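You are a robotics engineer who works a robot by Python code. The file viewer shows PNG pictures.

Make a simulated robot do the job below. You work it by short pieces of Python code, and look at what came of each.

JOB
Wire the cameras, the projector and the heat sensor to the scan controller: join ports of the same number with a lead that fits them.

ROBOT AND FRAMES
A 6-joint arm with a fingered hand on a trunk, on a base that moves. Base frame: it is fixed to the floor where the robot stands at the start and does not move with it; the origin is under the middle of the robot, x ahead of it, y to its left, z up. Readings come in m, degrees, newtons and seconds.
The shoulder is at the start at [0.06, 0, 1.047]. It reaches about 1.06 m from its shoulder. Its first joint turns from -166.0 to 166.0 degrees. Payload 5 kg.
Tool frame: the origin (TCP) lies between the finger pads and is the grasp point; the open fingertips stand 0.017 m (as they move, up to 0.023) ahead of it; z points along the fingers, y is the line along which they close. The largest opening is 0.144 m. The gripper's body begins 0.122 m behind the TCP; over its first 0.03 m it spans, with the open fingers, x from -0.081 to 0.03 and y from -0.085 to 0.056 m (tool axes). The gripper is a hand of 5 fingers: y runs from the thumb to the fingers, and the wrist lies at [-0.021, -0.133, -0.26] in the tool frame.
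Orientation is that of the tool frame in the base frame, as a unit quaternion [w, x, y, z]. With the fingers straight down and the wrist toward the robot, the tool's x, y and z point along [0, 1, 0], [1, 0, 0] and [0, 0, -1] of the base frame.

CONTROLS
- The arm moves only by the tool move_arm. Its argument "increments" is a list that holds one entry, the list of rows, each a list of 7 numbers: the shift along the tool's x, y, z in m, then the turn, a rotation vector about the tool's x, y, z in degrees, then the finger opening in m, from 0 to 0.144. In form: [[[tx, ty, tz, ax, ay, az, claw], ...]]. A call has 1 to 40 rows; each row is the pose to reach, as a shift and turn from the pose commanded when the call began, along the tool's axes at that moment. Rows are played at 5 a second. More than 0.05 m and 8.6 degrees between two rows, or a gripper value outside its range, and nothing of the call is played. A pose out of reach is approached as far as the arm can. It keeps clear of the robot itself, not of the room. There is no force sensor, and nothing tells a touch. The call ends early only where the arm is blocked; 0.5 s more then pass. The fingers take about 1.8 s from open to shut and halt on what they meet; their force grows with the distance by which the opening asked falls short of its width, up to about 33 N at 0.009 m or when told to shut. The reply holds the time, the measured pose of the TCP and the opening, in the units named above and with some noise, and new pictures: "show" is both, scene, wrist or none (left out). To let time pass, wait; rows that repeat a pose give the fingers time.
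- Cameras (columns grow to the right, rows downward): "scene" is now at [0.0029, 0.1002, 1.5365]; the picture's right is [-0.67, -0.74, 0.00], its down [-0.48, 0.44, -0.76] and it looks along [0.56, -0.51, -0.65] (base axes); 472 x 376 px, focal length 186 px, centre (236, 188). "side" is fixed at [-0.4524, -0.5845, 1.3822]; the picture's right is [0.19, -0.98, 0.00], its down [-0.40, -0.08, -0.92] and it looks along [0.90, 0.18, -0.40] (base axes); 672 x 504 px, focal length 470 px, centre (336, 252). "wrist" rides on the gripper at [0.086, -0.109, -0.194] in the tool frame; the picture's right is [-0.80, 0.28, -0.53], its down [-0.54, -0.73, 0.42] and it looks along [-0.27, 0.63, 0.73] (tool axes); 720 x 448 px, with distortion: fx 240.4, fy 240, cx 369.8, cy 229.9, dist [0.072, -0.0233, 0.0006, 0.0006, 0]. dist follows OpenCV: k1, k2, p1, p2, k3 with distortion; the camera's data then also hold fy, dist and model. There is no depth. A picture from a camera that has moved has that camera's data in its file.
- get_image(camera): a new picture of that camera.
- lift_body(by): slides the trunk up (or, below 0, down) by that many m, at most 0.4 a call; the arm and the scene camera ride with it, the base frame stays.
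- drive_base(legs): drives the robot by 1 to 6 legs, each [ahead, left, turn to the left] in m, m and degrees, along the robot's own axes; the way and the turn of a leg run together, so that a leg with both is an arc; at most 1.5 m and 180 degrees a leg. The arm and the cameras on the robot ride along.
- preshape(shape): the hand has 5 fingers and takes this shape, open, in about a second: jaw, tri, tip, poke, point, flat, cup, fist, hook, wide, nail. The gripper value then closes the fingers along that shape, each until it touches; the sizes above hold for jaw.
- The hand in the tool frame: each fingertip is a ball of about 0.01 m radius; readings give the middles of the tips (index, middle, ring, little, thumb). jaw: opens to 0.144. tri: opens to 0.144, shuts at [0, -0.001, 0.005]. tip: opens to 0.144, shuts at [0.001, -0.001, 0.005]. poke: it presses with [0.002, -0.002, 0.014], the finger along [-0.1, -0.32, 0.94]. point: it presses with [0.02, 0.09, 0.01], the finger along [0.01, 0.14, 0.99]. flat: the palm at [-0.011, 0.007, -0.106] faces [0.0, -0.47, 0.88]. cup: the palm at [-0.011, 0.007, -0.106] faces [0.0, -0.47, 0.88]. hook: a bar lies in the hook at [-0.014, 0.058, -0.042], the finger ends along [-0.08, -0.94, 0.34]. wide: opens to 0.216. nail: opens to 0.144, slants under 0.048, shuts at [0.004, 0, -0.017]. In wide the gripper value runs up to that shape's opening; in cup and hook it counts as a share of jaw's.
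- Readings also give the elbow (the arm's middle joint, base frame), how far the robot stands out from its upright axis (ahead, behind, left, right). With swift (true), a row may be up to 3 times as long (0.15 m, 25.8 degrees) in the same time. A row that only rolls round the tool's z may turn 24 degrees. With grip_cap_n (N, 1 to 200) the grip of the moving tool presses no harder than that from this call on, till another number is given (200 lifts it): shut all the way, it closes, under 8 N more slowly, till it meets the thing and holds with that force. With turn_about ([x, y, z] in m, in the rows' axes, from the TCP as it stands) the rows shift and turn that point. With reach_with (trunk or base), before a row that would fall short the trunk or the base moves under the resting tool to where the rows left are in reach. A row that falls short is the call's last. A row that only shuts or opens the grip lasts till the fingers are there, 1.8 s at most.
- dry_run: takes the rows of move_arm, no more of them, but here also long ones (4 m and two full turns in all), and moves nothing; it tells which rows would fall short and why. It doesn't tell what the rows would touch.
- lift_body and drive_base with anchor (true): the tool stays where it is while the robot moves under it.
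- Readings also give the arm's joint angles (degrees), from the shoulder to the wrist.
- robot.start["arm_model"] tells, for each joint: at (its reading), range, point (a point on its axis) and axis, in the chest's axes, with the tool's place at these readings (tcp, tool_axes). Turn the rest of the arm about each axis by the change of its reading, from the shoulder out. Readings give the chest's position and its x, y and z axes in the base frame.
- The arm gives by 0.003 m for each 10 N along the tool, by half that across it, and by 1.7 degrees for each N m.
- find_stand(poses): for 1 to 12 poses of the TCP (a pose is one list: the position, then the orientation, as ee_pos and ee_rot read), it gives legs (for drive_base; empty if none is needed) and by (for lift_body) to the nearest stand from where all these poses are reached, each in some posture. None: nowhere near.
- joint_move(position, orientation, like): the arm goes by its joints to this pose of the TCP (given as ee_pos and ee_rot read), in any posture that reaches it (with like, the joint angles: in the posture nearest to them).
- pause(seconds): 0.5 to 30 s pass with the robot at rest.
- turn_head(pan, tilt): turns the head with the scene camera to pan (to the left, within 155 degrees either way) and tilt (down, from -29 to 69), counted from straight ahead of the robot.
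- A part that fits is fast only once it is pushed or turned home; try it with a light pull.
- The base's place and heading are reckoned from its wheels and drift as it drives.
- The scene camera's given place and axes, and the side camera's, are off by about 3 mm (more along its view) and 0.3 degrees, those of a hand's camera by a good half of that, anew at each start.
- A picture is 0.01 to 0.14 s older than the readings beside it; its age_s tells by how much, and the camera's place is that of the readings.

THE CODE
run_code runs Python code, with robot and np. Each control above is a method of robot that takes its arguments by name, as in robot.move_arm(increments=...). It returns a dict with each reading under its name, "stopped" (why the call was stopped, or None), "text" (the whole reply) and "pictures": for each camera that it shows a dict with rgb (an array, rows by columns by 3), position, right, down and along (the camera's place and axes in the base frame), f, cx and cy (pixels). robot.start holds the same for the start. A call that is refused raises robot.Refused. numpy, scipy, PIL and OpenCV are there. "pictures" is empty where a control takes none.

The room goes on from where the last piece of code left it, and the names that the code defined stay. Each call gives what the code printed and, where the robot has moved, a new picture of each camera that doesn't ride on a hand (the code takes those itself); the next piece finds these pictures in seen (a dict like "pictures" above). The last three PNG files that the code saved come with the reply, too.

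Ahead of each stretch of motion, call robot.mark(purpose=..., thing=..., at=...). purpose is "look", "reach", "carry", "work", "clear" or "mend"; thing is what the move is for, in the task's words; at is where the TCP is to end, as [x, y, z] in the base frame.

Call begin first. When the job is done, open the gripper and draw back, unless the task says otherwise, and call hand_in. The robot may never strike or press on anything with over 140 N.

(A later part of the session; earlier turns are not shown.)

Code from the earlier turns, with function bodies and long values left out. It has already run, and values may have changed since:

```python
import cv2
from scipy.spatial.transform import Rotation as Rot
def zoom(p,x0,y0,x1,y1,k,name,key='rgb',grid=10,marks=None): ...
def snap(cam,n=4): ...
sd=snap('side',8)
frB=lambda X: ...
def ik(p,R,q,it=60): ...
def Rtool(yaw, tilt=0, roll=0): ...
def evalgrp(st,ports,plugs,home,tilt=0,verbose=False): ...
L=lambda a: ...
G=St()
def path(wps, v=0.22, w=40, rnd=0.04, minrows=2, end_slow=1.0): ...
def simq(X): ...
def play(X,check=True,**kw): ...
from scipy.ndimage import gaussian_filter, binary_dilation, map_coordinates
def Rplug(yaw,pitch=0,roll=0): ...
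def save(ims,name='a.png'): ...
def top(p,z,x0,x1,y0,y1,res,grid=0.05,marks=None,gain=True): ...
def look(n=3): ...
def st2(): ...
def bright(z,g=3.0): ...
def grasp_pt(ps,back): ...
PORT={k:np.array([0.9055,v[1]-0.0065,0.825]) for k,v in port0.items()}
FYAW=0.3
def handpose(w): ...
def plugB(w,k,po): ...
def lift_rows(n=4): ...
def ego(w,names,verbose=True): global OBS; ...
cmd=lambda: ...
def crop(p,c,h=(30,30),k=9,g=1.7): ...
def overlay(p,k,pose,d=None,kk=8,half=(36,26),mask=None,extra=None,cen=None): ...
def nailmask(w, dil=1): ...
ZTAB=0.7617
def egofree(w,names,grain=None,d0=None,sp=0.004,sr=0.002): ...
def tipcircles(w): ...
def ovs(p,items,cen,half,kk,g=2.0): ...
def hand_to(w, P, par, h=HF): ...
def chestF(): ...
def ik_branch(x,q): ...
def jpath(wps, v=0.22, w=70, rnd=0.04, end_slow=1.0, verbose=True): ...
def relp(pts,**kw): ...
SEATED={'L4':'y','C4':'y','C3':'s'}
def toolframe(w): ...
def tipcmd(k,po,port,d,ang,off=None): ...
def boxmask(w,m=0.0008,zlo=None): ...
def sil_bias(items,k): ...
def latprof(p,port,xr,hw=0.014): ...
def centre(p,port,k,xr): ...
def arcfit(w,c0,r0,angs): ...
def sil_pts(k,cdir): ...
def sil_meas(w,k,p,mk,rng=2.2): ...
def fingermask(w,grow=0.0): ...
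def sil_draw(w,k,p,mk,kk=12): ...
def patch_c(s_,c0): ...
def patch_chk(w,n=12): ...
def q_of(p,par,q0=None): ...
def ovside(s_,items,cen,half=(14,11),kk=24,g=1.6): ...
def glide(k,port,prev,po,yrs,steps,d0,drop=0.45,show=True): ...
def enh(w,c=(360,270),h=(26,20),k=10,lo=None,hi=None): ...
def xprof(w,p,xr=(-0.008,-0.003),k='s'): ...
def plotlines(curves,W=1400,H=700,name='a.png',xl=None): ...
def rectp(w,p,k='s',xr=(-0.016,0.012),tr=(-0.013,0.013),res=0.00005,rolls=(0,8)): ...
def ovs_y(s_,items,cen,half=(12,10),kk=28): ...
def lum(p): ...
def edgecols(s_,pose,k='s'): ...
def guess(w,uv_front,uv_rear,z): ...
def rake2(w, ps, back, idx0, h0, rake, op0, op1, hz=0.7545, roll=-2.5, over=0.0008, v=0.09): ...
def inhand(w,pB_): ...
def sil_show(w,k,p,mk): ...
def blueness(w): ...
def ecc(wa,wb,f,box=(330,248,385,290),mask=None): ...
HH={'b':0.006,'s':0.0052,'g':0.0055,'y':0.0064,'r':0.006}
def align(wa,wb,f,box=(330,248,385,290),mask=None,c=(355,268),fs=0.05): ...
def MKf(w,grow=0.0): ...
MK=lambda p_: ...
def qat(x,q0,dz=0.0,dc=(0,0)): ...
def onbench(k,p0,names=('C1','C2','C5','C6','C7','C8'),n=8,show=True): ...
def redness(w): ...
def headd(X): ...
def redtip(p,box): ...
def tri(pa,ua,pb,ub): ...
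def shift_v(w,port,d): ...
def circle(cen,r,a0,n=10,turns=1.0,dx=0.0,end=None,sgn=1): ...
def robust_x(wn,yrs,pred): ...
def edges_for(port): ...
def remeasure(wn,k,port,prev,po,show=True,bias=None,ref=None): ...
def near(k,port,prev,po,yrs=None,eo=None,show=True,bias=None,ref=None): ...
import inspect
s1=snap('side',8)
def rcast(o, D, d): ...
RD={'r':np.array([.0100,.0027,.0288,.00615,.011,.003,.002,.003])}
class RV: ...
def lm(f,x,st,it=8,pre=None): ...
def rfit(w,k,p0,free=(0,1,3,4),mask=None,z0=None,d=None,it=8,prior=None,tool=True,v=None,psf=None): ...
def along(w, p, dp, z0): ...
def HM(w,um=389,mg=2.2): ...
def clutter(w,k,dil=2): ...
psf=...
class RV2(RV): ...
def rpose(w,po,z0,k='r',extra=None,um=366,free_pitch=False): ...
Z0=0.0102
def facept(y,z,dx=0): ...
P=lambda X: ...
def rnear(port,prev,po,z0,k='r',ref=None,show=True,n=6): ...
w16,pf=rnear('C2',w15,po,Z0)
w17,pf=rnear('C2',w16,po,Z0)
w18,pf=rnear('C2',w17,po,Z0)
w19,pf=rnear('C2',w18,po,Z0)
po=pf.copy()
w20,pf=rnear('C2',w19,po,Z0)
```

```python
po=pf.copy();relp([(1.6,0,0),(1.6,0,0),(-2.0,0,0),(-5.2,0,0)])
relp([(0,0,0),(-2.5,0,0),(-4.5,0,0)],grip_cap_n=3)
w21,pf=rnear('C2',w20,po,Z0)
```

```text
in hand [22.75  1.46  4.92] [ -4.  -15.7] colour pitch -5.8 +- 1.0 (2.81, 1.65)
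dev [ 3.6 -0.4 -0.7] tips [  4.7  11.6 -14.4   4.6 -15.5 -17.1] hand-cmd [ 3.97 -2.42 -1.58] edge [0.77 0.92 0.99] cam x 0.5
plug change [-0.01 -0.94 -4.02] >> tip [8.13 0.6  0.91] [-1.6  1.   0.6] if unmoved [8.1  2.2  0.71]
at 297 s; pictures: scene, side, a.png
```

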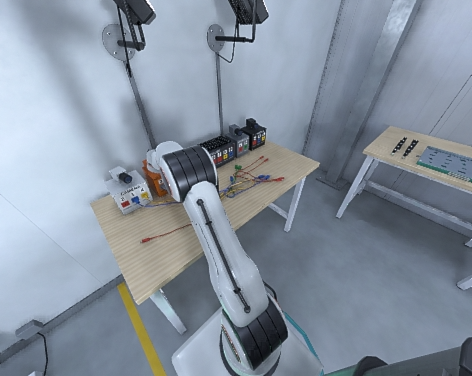

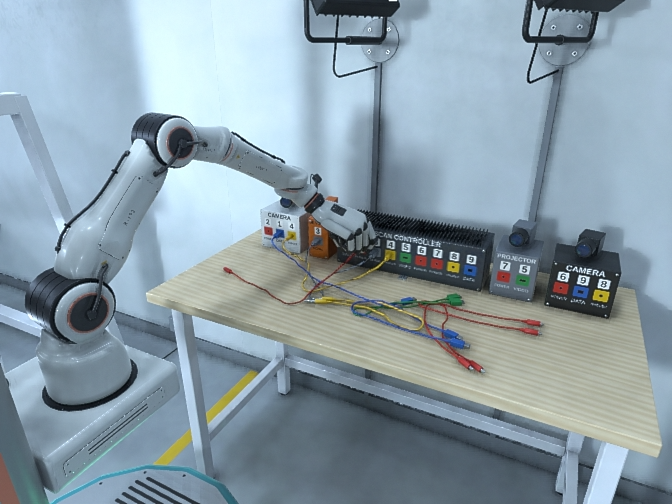

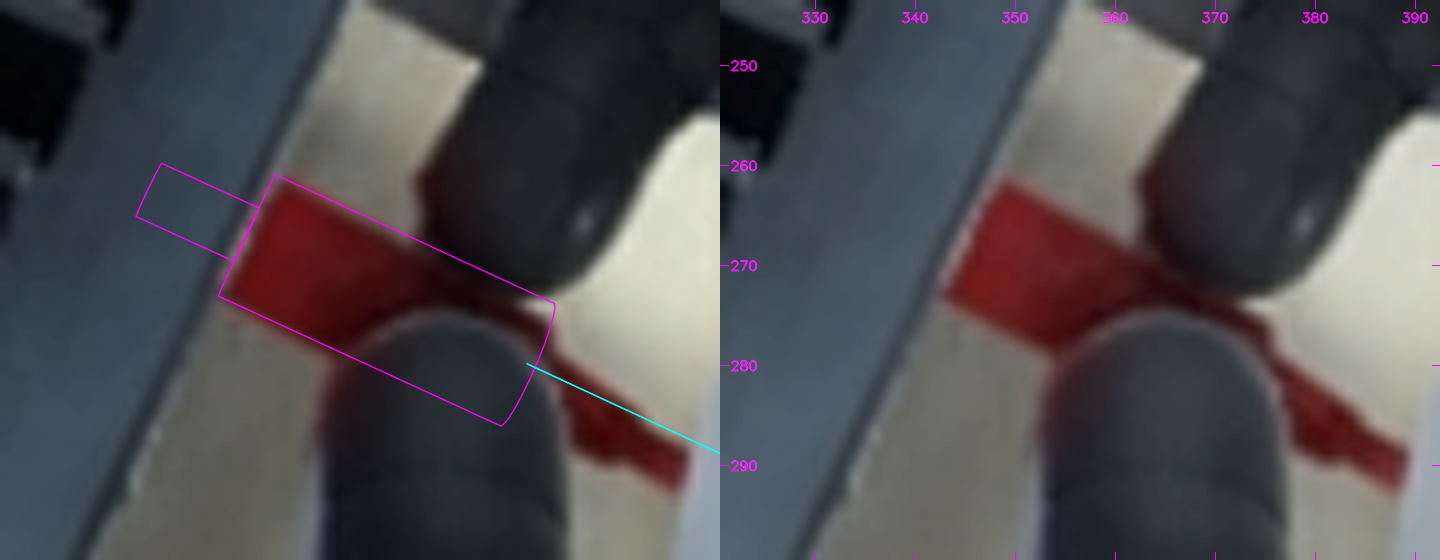

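```python
SEATED.add('C2') if isinstance(SEATED,set) else SEATED.append('C2')
s1=snap('side',8);s1['corr']=sd['corr'].copy()
save([top(s1,ZTAB+0.006,0.55,0.85,-0.15,0.28,0.0004,grid=0.02)],'b.png')
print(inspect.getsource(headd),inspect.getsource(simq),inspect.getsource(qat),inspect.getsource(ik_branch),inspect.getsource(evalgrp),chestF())
```

```text
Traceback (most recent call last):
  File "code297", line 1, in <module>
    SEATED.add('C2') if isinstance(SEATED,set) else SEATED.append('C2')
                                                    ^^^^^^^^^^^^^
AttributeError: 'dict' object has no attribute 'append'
at 297 s; pictures: none, as the robot has not moved
```

```python
print(SEATED)
SEATED['C2']='r'
s1=snap('side',8);s1['corr']=sd['corr'].copy()
save([top(s1,ZTAB+0.006,0.55,0.85,-0.15,0.28,0.0004,grid=0.02)],'b.png')
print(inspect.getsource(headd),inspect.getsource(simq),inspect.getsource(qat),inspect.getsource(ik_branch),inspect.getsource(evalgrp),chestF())
```

```text
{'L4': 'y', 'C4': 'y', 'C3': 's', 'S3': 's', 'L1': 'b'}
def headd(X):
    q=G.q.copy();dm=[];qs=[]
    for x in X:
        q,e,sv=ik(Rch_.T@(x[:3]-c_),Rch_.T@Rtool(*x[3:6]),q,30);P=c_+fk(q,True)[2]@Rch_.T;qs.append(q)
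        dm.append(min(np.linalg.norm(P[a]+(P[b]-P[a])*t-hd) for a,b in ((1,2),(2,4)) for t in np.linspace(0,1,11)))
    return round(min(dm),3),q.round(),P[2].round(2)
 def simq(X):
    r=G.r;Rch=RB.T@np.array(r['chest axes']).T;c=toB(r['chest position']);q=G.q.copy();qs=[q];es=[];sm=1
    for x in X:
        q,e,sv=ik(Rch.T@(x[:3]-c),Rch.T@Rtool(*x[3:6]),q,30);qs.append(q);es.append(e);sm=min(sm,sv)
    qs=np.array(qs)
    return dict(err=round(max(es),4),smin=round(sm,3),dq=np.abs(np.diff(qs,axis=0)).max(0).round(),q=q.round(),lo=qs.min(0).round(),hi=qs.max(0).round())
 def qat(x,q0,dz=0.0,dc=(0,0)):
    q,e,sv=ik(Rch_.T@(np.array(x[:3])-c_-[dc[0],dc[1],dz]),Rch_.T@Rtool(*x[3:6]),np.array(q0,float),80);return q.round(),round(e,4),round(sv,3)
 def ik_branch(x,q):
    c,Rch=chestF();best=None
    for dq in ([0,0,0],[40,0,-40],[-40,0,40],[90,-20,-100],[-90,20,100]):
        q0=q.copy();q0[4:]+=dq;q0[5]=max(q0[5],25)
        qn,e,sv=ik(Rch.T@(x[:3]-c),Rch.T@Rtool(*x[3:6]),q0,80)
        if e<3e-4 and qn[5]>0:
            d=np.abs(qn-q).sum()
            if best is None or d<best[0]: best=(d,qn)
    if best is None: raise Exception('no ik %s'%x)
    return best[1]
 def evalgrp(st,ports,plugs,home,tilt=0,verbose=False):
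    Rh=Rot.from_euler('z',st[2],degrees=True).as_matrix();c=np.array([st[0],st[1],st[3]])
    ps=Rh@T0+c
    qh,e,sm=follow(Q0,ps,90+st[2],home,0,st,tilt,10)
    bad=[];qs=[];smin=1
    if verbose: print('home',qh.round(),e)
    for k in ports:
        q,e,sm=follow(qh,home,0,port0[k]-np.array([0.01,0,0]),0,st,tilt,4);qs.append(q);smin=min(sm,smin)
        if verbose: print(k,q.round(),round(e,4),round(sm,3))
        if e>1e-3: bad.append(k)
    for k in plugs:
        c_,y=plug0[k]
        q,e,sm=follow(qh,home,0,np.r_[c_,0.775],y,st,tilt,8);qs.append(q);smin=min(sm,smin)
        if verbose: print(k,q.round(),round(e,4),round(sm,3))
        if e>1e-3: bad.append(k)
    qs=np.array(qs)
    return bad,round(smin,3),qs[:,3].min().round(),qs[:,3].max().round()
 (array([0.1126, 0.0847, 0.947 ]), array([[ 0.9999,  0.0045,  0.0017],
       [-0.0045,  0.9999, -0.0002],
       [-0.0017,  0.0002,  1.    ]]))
at 297 s; pictures: b.png
```

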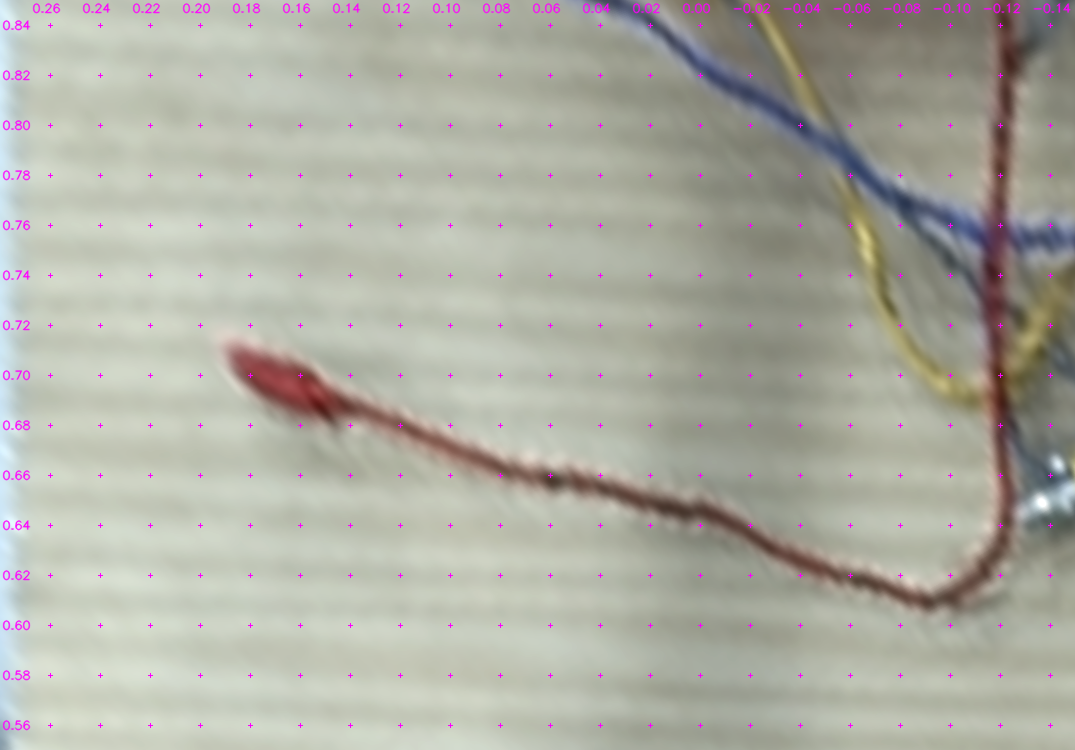

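```python
hv=[0.694,0.163,0.797,68,15,-2.5,0.024];c0=G.cp.copy();pr=G.cpar.copy()
robot.mark(purpose='clear',thing='red lead plug in port 2 of the scan controller',at=L(frB(c0+[-0.012,0,0.032])))
play([np.r_[c0+[0.0025,0,0],pr,0.021]],grip_cap_n=5)
X=jpath([[*(c0+[-0.008,0,0.034]),*pr,0.021],[0.78,-0.08,0.885,15,15,-5,0.024],[0.70,0.14,0.84,63,15,-2.5,0.024],hv],v=0.22,rnd=[0.015,0.06,0.03])
robot.mark(purpose='reach',thing='other plug of the red lead',at=L(frB(hv[:3])))
play(X);w1=look(6);st2()
save([bright(zoom(w1,0,0,720,448,2,None,grid=50),1.3)],'a.png')
```

```text
rows 16 max turn 7.6 tilt 14.0 16.0 roll -8.0 -2.0 {'err': np.float64(0.0001), 'smin': np.float64(0.02), 'dq': array([2., 6., 0., 7., 7., 6., 8.]), 'q': array([ -9.,   1.,   0., 135., -69.,  10.,  96.]), 'lo': array([ -9.,  -3.,   0.,  82., -73.,  10.,  77.]), 'hi': array([  8.,  37.,   0., 135., -52.,  60., 102.])}
t 300.9 tcp [0.6948 0.1621 0.7958] [68.32 14.69 -2.65] dev mm [ 0.8 -0.9 -1.2] [ 0.32 -0.31 -0.15] open 0.0233 tips [  2.6  23.3 -15.6   2.2 -22.8 -16.5]
at 301 s; pictures: scene, side, a.png
```

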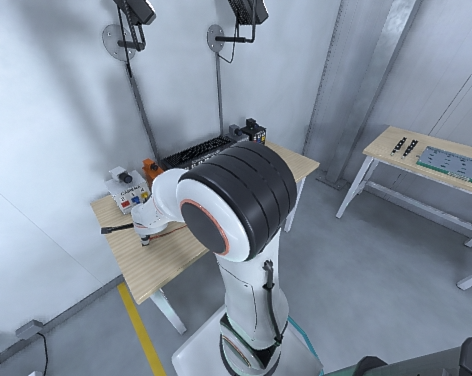

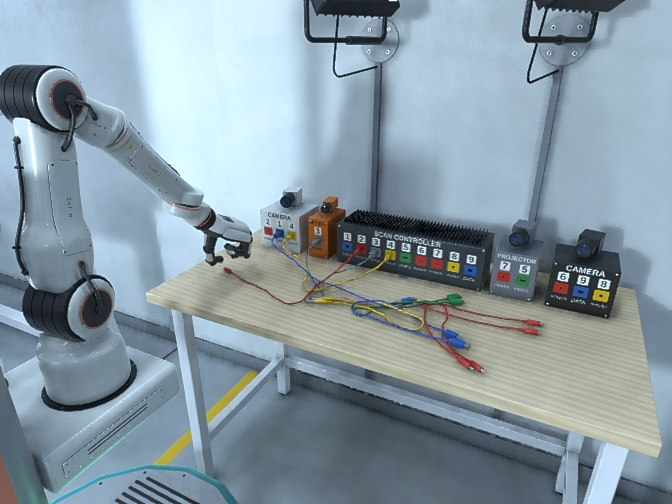

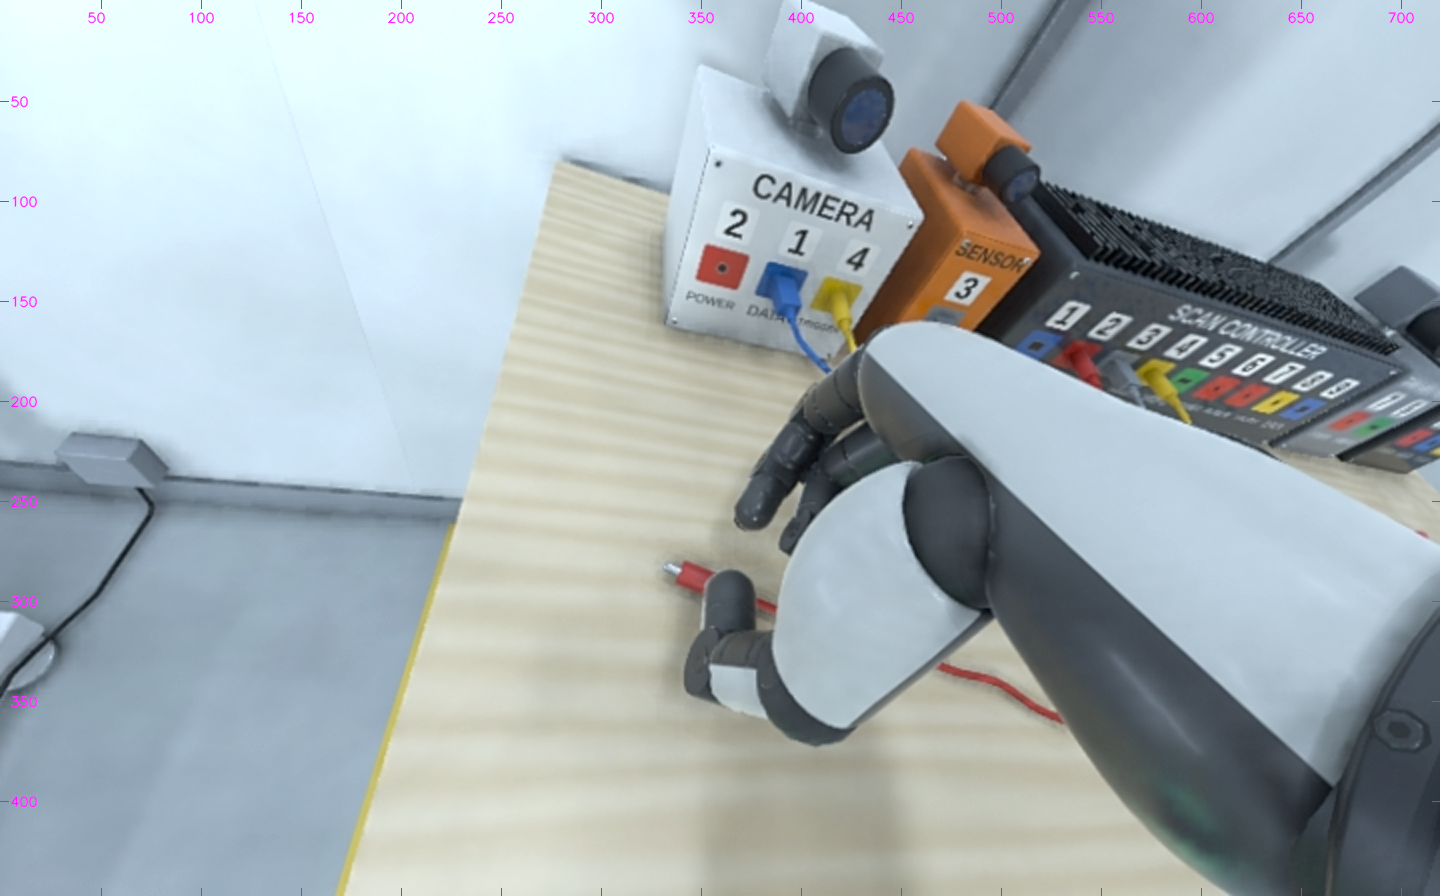

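```python
egofree(w1,['L2','C1','C5','C6','C7','C8'],sr=0.0012);z=ZTAB+HH['r'];print(HH)
g0=guess(w1,(339.5,285),(380,302),z);p0=np.r_[g0[:2],z,g0[2],0,0]
def bfit(w,k,p0,mask,xr=-0.046):
    p=np.array(p0,float)
    for rep in range(2):
        v=RV2(w,k,p,mask,ss=4,pad=3,xr=xr);v.wy=0.5;v.wcc=0.4;v.wp=0.35;p,sg,_=rfit(w,k,p,(0,1,3),v=v,psf=psf,it=5,tool=False)
    return p,v.rms
ps,rm=bfit(w1,'r',p0,nailmask(w1,2));print(ps,rm)
save([overlay(w1,'r',ps,kk=9,half=(40,34),cen=(360,282))])
def down_t(w,ps,back,hc,op,hy=0.0018,roll=-2.5,tilt=15,over=0.0,v=0.1):
    # hc: height of the fingertips' centres over the bench at the end
    g=grasp_pt(ps,back);P=np.r_[g[:2],ZTAB+hc];R=Rot.from_euler('ZXY',[ps[3],roll,-tilt],degrees=True).as_matrix();a=Rot.from_matrix(R).as_euler('ZYX',degrees=True)
    t=hand_to(w,P,[a[0],-a[1],a[2]],np.array([0.0042,hy,0.0172]));t[2]-=over
    X1=path([[*(t[:3]+[0,0,0.022]),*t[3:],op],[*(t[:3]+[0,0,0.007]),*t[3:],op]],v=v,rnd=0.01,end_slow=0.4)
    return np.vstack([X1]+[[*(t[:3]+[0,0,h_]),*t[3:],op] for h_ in (0.003,0)])
X=down_t(w1,ps,0.018,0.0108,0.022);print(X.round(4),simq(X))
```

```text
178 corr [0.44 0.69 0.76] [ 0.13 -0.   -0.06] sig [0.6758 0.2575 0.5342] res [ 0.  -0.2  0.8 -1.1  0.3 -0.3 -0.5  0.7  0.2  0.5 -0.1 -0.2]
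{'b': 0.006, 's': 0.0052, 'g': 0.0055, 'y': 0.0064, 'r': 0.0063}
[ 0.7018  0.1808  0.768  70.3826  0.      0.    ] (4.78, 1.01)
[[ 0.6943  0.163   0.7939 68.355  15.0204 -2.4793  0.0237]
 [ 0.6953  0.1632  0.7844 69.3967 15.0802 -2.4186  0.0227]
 [ 0.696   0.1632  0.7695 70.1551 15.1237 -2.3745  0.022 ]
 [ 0.696   0.1632  0.7629 70.1551 15.1237 -2.3745  0.022 ]
 [ 0.696   0.1632  0.7589 70.1551 15.1237 -2.3745  0.022 ]
 [ 0.696   0.1632  0.7559 70.1551 15.1237 -2.3745  0.022 ]] {'err': np.float64(0.0001), 'smin': np.float64(0.012), 'dq': array([ 1.,  2.,  0.,  0., 22.,  2., 22.]), 'q': array([  -7.,    6.,    0.,  135., -121.,    8.,  146.]), 'lo': array([  -8.,    1.,    0.,  134., -121.,    7.,   97.]), 'hi': array([ -7.,   6.,   0., 135., -71.,  10., 146.])}
at 301 s; pictures: a.png
```

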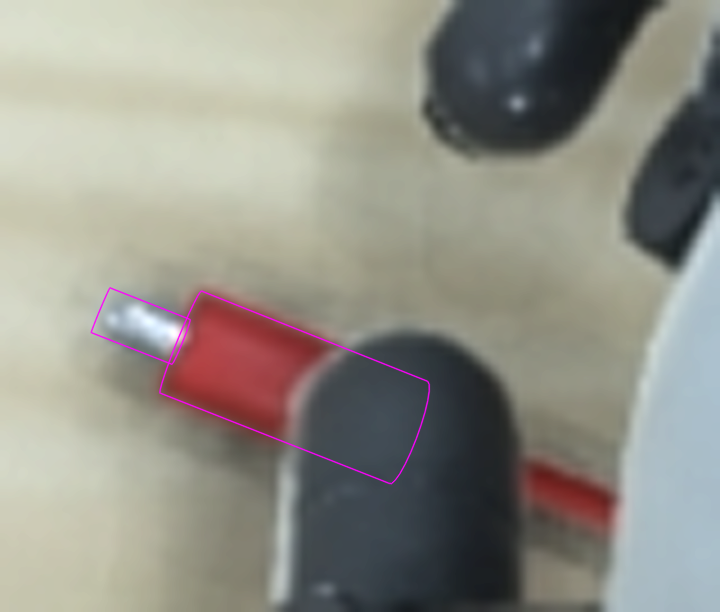

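```python
for tl in (11,13,15,18):
    X=down_t(w1,ps,0.018,0.0108,0.022,tilt=tl,v=0.05);s_=simq(X);print(tl,len(X),s_['smin'],s_['dq'],s_['q'])
```

```text
11 8 0.018 [0. 1. 0. 0. 7. 1. 7.] [-10.   7.   0. 134. -94.  12. 117.]
13 8 0.016 [0. 1. 0. 0. 9. 0. 9.] [  -9.    6.    0.  135. -104.    9.  129.]
15 8 0.012 [ 0.  1.  0.  0. 13.  1. 13.] [  -7.    6.    0.  135. -121.    8.  146.]
18 8 0.007 [ 1.  1.  0.  0. 36.  3. 36.] [  -6.    6.    0.  136. -156.    7.  172.]
at 301 s; pictures: none, as the robot has not moved
```

```python
X=down_t(w1,ps,0.018,0.0108,0.022,tilt=13,v=0.05);robot.mark(purpose='reach',thing='other plug of the red lead',at=L(frB(X[-1,:3])))
play(X);w2=look(6);st2();egofree(w2,['L2','C5','C6','C7','C8'],sr=0.0012)
p2,rm=bfit(w2,'r',ps,nailmask(w2,2));o,R=handpose(w2);print(p2,rm,'hand',o,'in hand',inhand(w2,p2),'tips',[(o+R@(t*[1,-1,-1])-[0,0,ZTAB]).round(4) for t in G.tips])
save([overlay(w2,'r',p2,kk=9,half=(40,34),cen=(362,276))])
```

```text
t 303.1 tcp [0.6972 0.1636 0.7561] [70.18 13.27 -2.36] dev mm [1.4 0.9 0.2] [0.03 0.15 0.02] open 0.0227 tips [  4.1  22.4 -15.    2.2 -22.8 -16.5]
179 corr [ 0.94 -0.31  0.37] [ 0.03 -0.    0.05] sig [0.7224 0.2302 0.4955] res [-0.1  0.   1.   0.2  0.8 -0.1  0.4 -0.1 -1.3 -0.1]
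[ 0.7018  0.1807  0.768  70.3766  0.      0.    ] (6.35, 2.21) hand [0.6993 0.1635 0.756 ] in hand [  0.0193   0.0029   0.0079   0.177  -13.359    2.4146] tips [array([0.7199, 0.1567, 0.0108]), array([0.6767, 0.1699, 0.0099])]
at 303 s; pictures: scene, side, a.png
```

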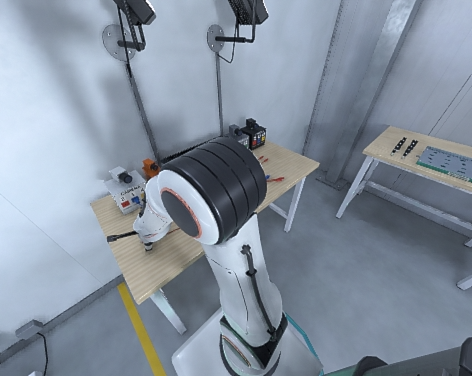

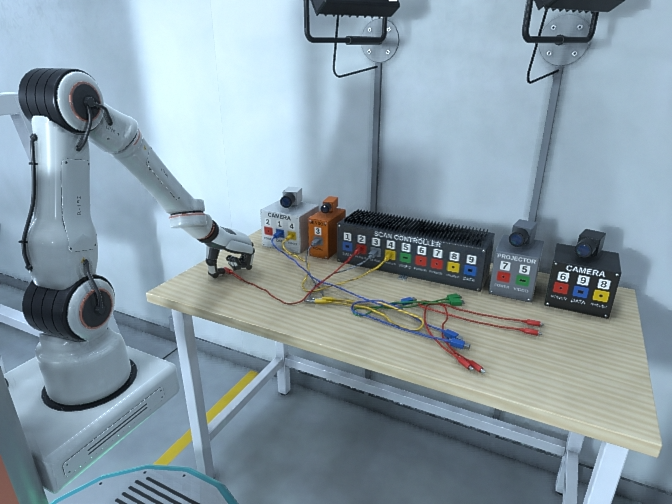

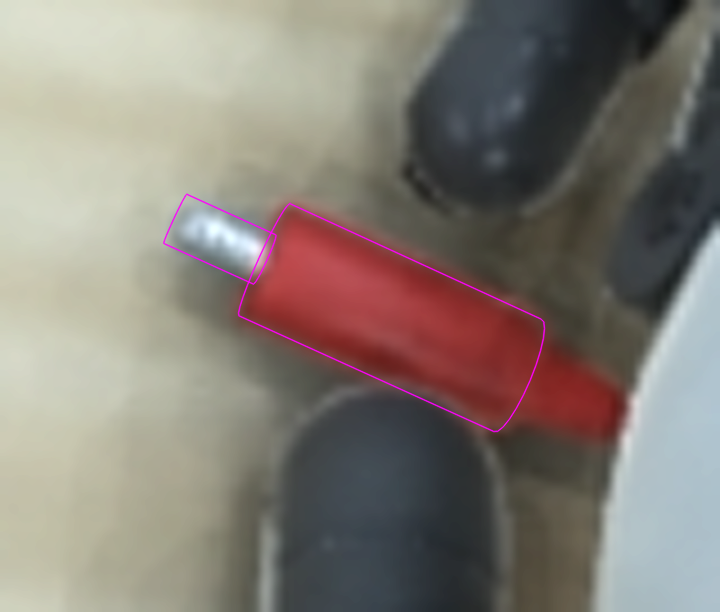

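```python
play([np.r_[G.cp,G.cpar,0.0]],grip_cap_n=5);play([np.r_[G.cp,G.cpar,0.0]],grip_cap_n=14)
def onb(k,p0,names):
    w=look(8);st2();egofree(w,names,sr=0.0012);p=np.array(p0,float);p[2]=ZTAB+HH[k]
    p,rm=bfit(w,k,p,HM(w,366)|clutter(w,k));o,R=handpose(w);ph=inhand(w,p);Rp=Rplug(*ph[3:]);z0=ph[2]-(ph[0]-0.004)*Rp[2,0]/Rp[0,0]
    print('hand',o.round(4),'plug',p.round(4),rm,'in hand',(ph[:3]*1000).round(2),ph[3:].round(1),'z0',round(z0*1000,2));return w,p,ph,z0
w3,p3,ph,Z0=onb('r',p2,['L2','C5','C6','C7','C8'])
po,pc0=rpose(w3,ph,Z0)
save([overlay(w3,'r',p3,kk=9,half=(40,34),cen=(362,276)),crop(w3,(362,276),(40,34),9,1.3)])
```

```text
t 305.8 tcp [0.6974 0.1625 0.7558] [70.27 13.28 -2.39] dev mm [ 1.5 -0.1 -0.1] [ 0.12  0.15 -0.01] open 0.0037 tips [  5.   10.4 -16.1   3.4 -15.7 -17.6]
180 corr [ 0.07 -0.01  0.95] [ 0.07 -0.   -0.01] sig [0.7314 0.2343 0.4989] res [ 0.  -0.1  0.  -0.5  0.6  0.1  0.3  0.2 -0.7  0.1]
hand [0.6985 0.1628 0.7562] plug [ 0.6999  0.1811  0.768  71.3302  0.      0.    ] (5.08, 0.83) in hand [19.94  4.35  7.57] [  1.1 -13.4   2.7] z0 11.36
in hand [19.76  4.31  7.61] [  0.4 -13.4] colour pitch -15.8 +- 0.4 (6.5, 0.92)
at 306 s; pictures: scene, side, a.png
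```

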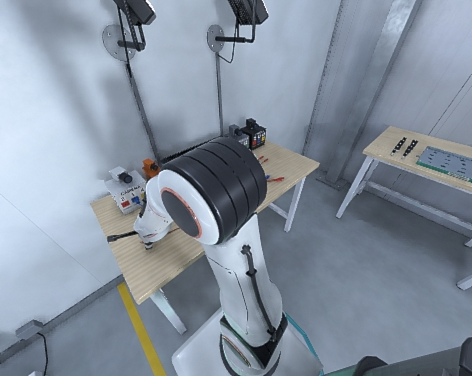

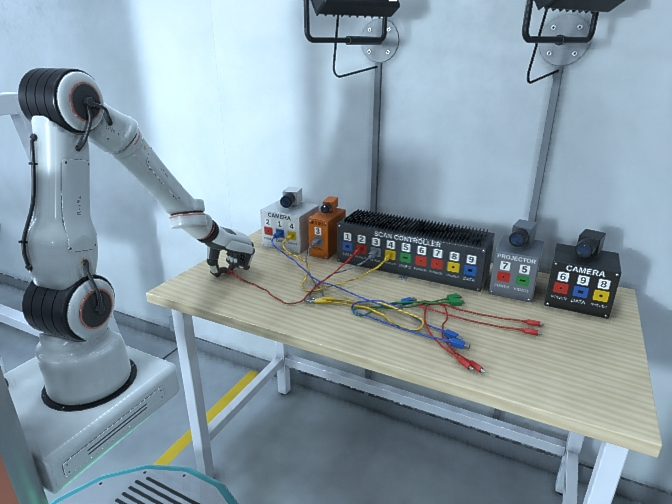

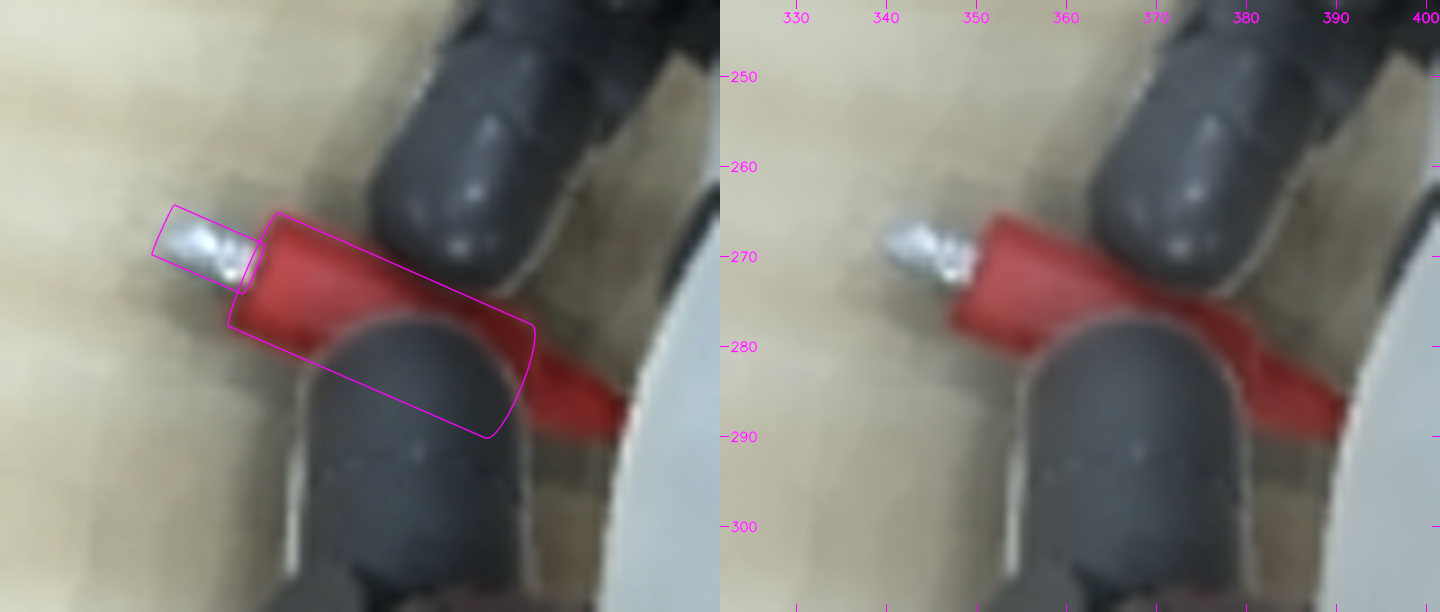

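```python
po[5]=7.3;OFF=np.array([0.0018,-0.0005,-0.0005])
t=tipcmd('r',po,'L2',(-75,0,0),(0,0,0));print(t)
robot.mark(purpose='carry',thing='red lead plug to port 2 of the left camera',at=L(frB(t[:3])))
c0=cmd();X0=np.array(lift_rows(2));sv=(G.cp.copy(),G.q.copy())
def after(X0,fn):
    # plan a jpath that goes on from the last row of X0
    sv=(G.cp.copy(),G.cpar.copy(),G.copen,G.q.copy());c,Rch=chestF();q=G.q.copy()
    for x in X0: q,_,_=ik(Rch.T@(x[:3]-c),Rch.T@Rtool(*x[3:6]),q,40)
    G.cp,G.cpar,G.copen,G.q=X0[-1][:3].copy(),X0[-1][3:6].copy(),float(X0[-1][6]),q
    try: X=fn()
    finally: G.cp,G.cpar,G.copen,G.q=sv
    return np.vstack([X0,X])
X=after(X0,lambda:jpath([[c0[0]+0.02,c0[1],0.805,55,13.4,-4,0],[t[0]-0.03,t[1],t[2],t[3]+8,t[4],t[5],0],[*t,0]],v=0.15,w=50,rnd=0.02))
print(X.round(3),simq(X))
```

```text
[ 0.8015  0.1547  0.81   -0.1406 13.3116 -7.3104]
rows 13 max turn 8.1 tilt 12.0 13.0 roll -7.0 -3.0 {'err': np.float64(0.0), 'smin': np.float64(0.019), 'dq': array([2., 5., 0., 7., 3., 8., 1.]), 'q': array([-23.,  34.,   0.,  88., -74.,  88., 111.]), 'lo': array([-24.,   4.,   0.,  88., -86.,   9., 108.]), 'hi': array([ -9.,  34.,   0., 134., -74.,  88., 113.])}
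[[ 0.696  0.163  0.764 70.151 13.124 -2.382  0.   ]
 [ 0.696  0.163  0.772 70.151 13.124 -2.382  0.   ]
 [ 0.697  0.163  0.774 69.109 13.09  -2.615  0.   ]
 [ 0.702  0.163  0.781 65.942 13.044 -3.213  0.   ]
 [ 0.709  0.163  0.793 60.62  13.081 -3.844  0.   ]
 [ 0.717  0.162  0.801 54.389 12.843 -4.187  0.   ]
 [ 0.726  0.161  0.805 47.842 12.39  -4.493  0.   ]
 [ 0.734  0.16   0.807 41.065 11.916 -4.969  0.   ]
 [ 0.743  0.159  0.807 33.996 11.63  -5.627  0.   ]
 [ 0.752  0.158  0.808 26.517 11.693 -6.32   0.   ]
 [ 0.761  0.156  0.809 18.646 12.098 -6.946  0.   ]
 [ 0.772  0.155  0.81  10.51  12.756 -7.371  0.   ]
 [ 0.786  0.155  0.81   4.201 13.221 -7.469  0.   ]
 [ 0.798  0.155  0.81   0.953 13.276 -7.384  0.   ]
 [ 0.801  0.155  0.81  -0.141 13.312 -7.31   0.   ]] {'err': np.float64(0.0), 'smin': np.float64(0.016), 'dq': array([ 2.,  5.,  0.,  7., 12.,  8., 12.]), 'q': array([-23.,  34.,   0.,  88., -74.,  88., 111.]), 'lo': array([ -24.,    4.,    0.,   88., -107.,    9.,  108.]), 'hi': array([ -8.,  34.,   0., 134., -74.,  88., 132.])}
at 306 s; pictures: none, as the robot has not moved
```

```python
play(X);ws=look(8);st2();ego(ws,['L2'])
pf,pc=rpose(ws,po,Z0);align(w3,ws,redness,mask=HM(ws,389));print('off',(handpose(ws)[0]-G.cp)*1000,'tip',(plugB(ws,'r',pf)[0]-PORT['L2'])*1000,plugB(ws,'r',pf)[1])
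save([crop(w3,(362,276),(36,28),9,1.3),crop(ws,(362,276),(36,28),9,1.3)])
save([bright(zoom(ws,150,100,500,400,4,None,grid=20),1.2)],'b.png')
```

```text
t 309.3 tcp [0.8028 0.1558 0.8094] [-0.31 13.43 -7.31] dev mm [ 1.3  1.1 -0.7] [-0.17  0.12  0.  ] open 0.0021 tips [  5.7  11.4 -14.8   2.3 -15.2 -17.7]
resid [('L2', [0.0, -0.01], 0.11)]
corr mm [ 0.11 -0.57  0.44] [-0.013 -0.004 -0.002] face [0.9067 0.3452 0.8207] [45.1  45.99 47.71 44.95]
in hand [20.04  4.18  7.54] [  3.1 -13.4] colour pitch -16.6 +- 0.5 (2.88, 1.33)
shift [ 0.01 -0.23] turn 0.66
off [ 1.9639 -0.5691 -0.6177] tip [-74.6777  -0.4648   0.0855] [ 2.628  -0.2606 -0.7471]
at 309 s; pictures: scene, side, a.png, b.png
```

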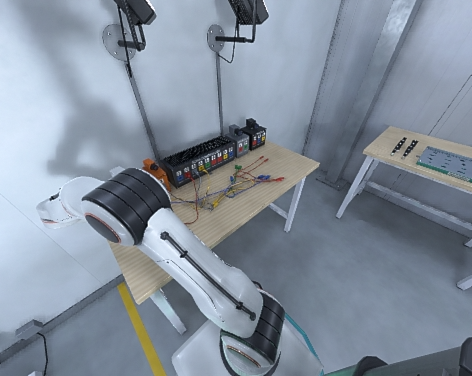

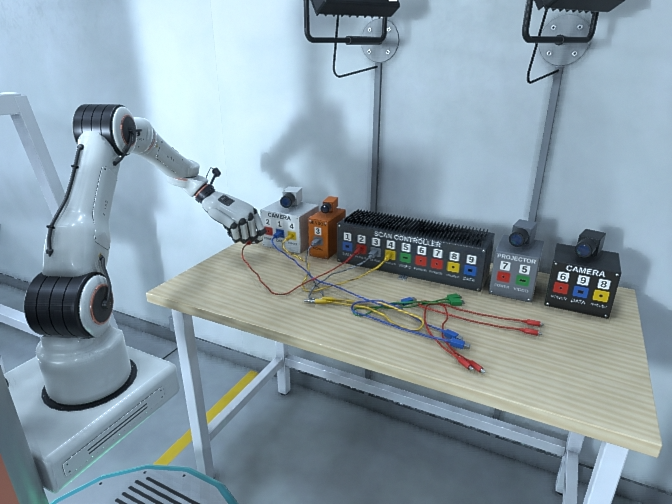

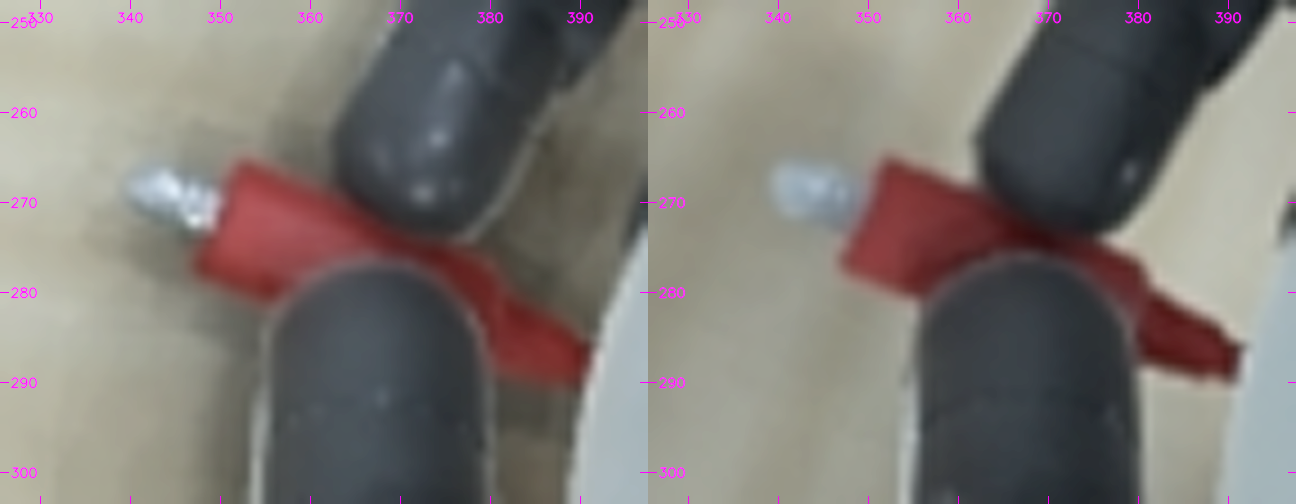

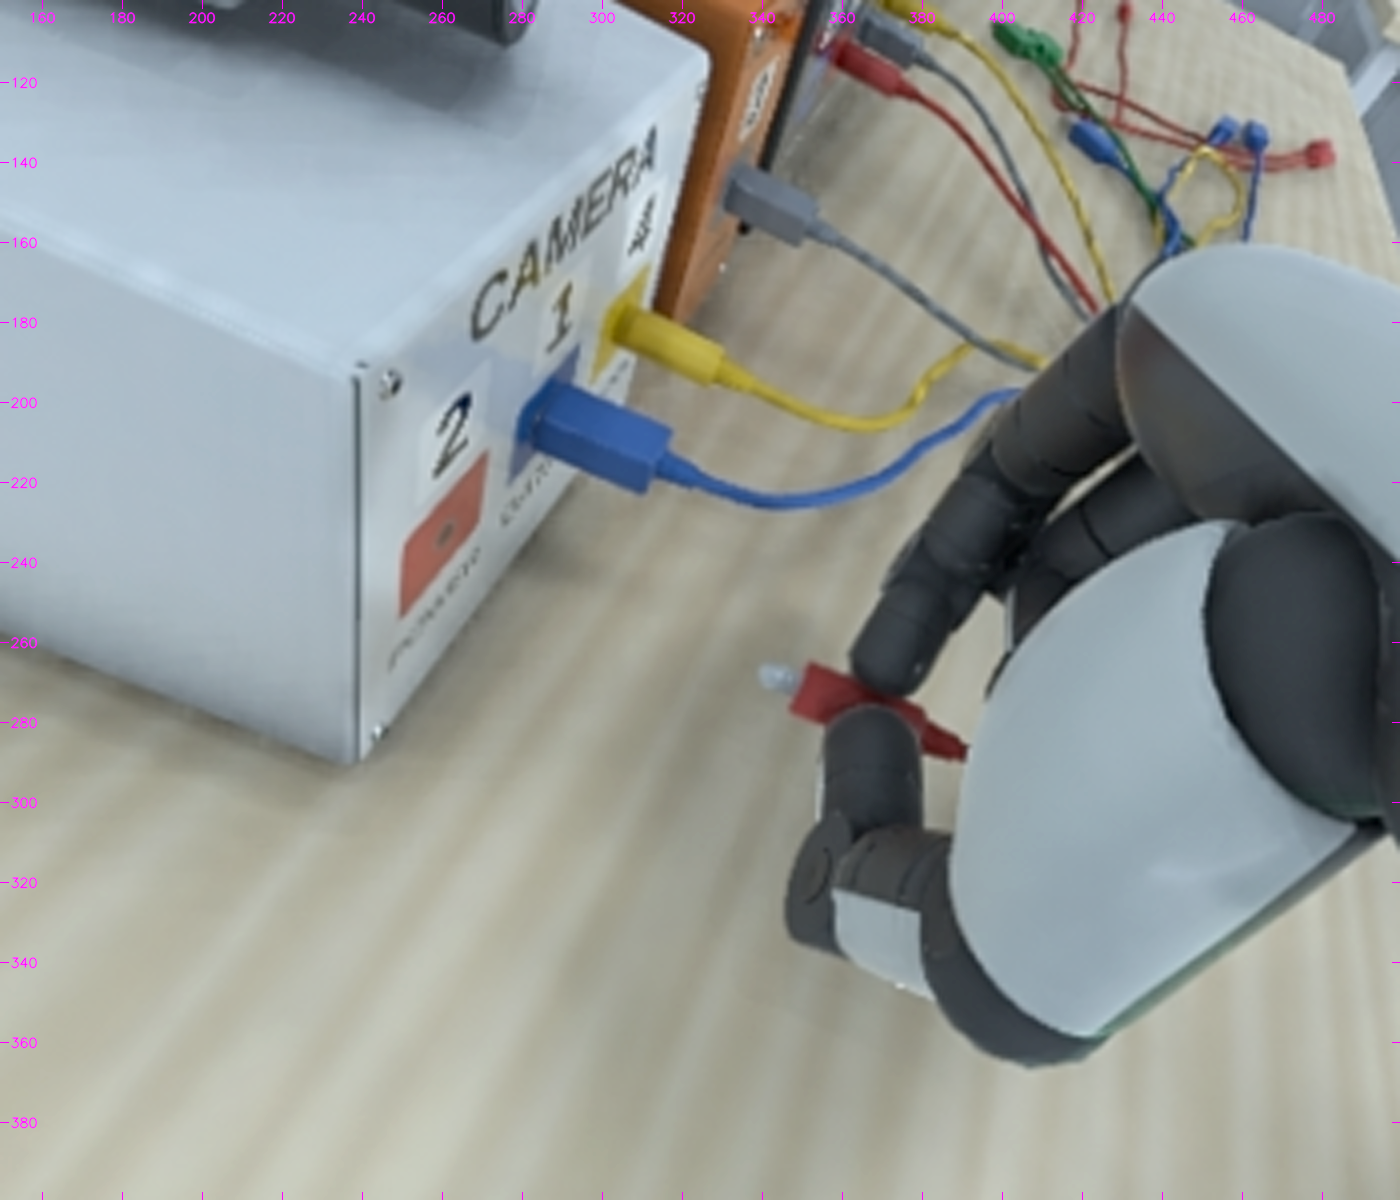

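```python
_rc0=rcast
def rcast(o,D,d):
    # d: pin len, pin r, body len, body r, relief len, relief r at body, cord r, nose len, relief r at end
    n=len(D);T=np.full(n,np.inf);lab=np.zeros(n,int);N=np.zeros((n,3))
    def put(t,ok,l,nn):
        m=ok&(t<T);T[m]=t[m];lab[m]=l;N[m]=nn[m] if np.ndim(nn)==2 else nn
    for x0,x1,r0,r1,l in ((-d[2],0,d[3],d[3],1),(0,d[0]-d[7],d[1],d[1],3),(-d[2]-d[4],-d[2],d[8],d[5],4),(-d[2]-d[4]-0.03,-d[2]-d[4],d[6],d[6],5)):
        k=(r1-r0)/(x1-x0);ro=r0+k*(o[0]-x0);a=D[:,1]**2+D[:,2]**2-(k*D[:,0])**2;b=o[1]*D[:,1]+o[2]*D[:,2]-ro*k*D[:,0];q=b*b-a*(o[1]**2+o[2]**2-ro*ro);t=(-b-np.sqrt(np.maximum(q,0)))/a;P=o+t[:,None]*D
        put(t,(q>0)&(P[:,0]>=x0)&(P[:,0]<=x1),l,P*[0,1,1]/(np.hypot(P[:,1],P[:,2])[:,None]+1e-9))
        for xe,s,r in ((x0,-1,r0),(x1,1,r1)):
            if (o[0]-xe)*s>0 and l!=3:
                t=(xe-o[0])/np.where(np.abs(D[:,0])<1e-9,1e-9,D[:,0]);P=o+t[:,None]*D;put(t,(t>0)&(P[:,1]**2+P[:,2]**2<=r*r),2 if l==1 else l,np.array([s,0,0.]))
    S=np.array([d[7],d[1],d[1]]);oo=(o-[d[0]-d[7],0,0])/S;DD=D/S;a2=(DD**2).sum(1);b2=DD@oo;q=b2*b2-a2*(oo@oo-1);t=(-b2-np.sqrt(np.maximum(q,0)))/a2;P=oo+t[:,None]*DD
    put(t,(q>0)&(P[:,0]>=0),3,P)
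    X=o[0]+np.where(np.isfinite(T),T,0)*D[:,0];return lab,N,X
RD['r']=np.array([.010,.0026,.0288,.00618,.012,.0045,.002,.003,.0028])
def palm(w):
    m=np.zeros((448,720),np.uint8);cv2.fillPoly(m,[np.array([[387,310],[388,295],[390,283],[394,270],[402,250],[720,250],[720,448],[387,448]])],1);return m>0
def HM(w,um=None,mg=2.0):
    m=binary_dilation(fingermask(w),iterations=1)|palm(w);cc=tipcircles(w);U,V=np.meshgrid(np.arange(720),np.arange(448))
    for c,r in zip(cc,(9.8,11.7)): m|=np.hypot(U-c[0],V-c[1])<r+mg
    m|=(np.hypot(U-cc[0][0]+4,V-cc[0][1]+0)<6.5+mg)
    if um: m[:,um:]=1
    return m
it_=[(w2,p2,nailmask(w2,2)|palm(w2),False),(ws,pf,HM(ws),True),(w16,along(w16,np.r_[0.02456,0.00234,0.00442,-2.4,-15.7,0],0,0.0102),HM(w16)|boxmask(w16,0.002),True)]
V_=[];P_=[]
for w_,p_,m_,tl in it_:
    v=RV2(toolframe(w_) if tl else w_,'r',p_,m_,ss=4,pad=3);v.wy=0.5;v.wcc=0.4;v.wp=0.35;V_.append(v);P_.append(p_.copy())
d=RD['r'].copy()
for rep in range(3):
    for i,(w_,_,_,tl) in enumerate(it_): P_[i],_,_=rfit(w_,'r',P_[i],(0,1,3),v=V_[i],d=d,psf=psf,it=3,tool=tl)
    def un(x): dd=d.copy();dd[[0,2,3,4,5,8]]=x;return dd
    x,sg=lm(lambda x:np.concatenate([v.res(p_,un(x),psf) for v,p_ in zip(V_,P_)]),d[[0,2,3,4,5,8]],[2e-4,3e-4,1e-4,4e-4,2e-4,2e-4],3);d=un(x);print(d*1000)
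for p_,v in zip(P_,V_): print(p_,v.rms)
out=[v.picc(p_,d,psf,k=7) for v,p_ in zip(V_,P_)];H=max(o.shape[0] for o in out);save([np.pad(o,((0,H-o.shape[0]),(0,0))) for o in out])
save(ovs(ws,[('b',np.r_[PORT['L1'],FYAW,0,0])],(298,208),(26,20),13,1.3),'b.png')
```

```text
[ 9.7758  2.6    28.8152  6.1491 11.2446  4.3452  2.      3.      2.8133]
[ 9.641   2.6    28.8018  6.13   11.159   4.2921  2.      3.      2.8095]
[ 9.5708  2.6    28.82    6.1183 10.83    4.3001  2.      3.      2.8437]
[ 0.7019  0.1811  0.768  70.5717  0.      0.    ] (6.71, 1.74)
[  0.0204   0.0042   0.0075   2.9387 -13.3637   7.3   ] (3.33, 1.17)
[  0.0248   0.0023   0.0044  -2.98   -15.7      0.    ] (5.74, 2.02)
at 309 s; pictures: a.png, b.png
```

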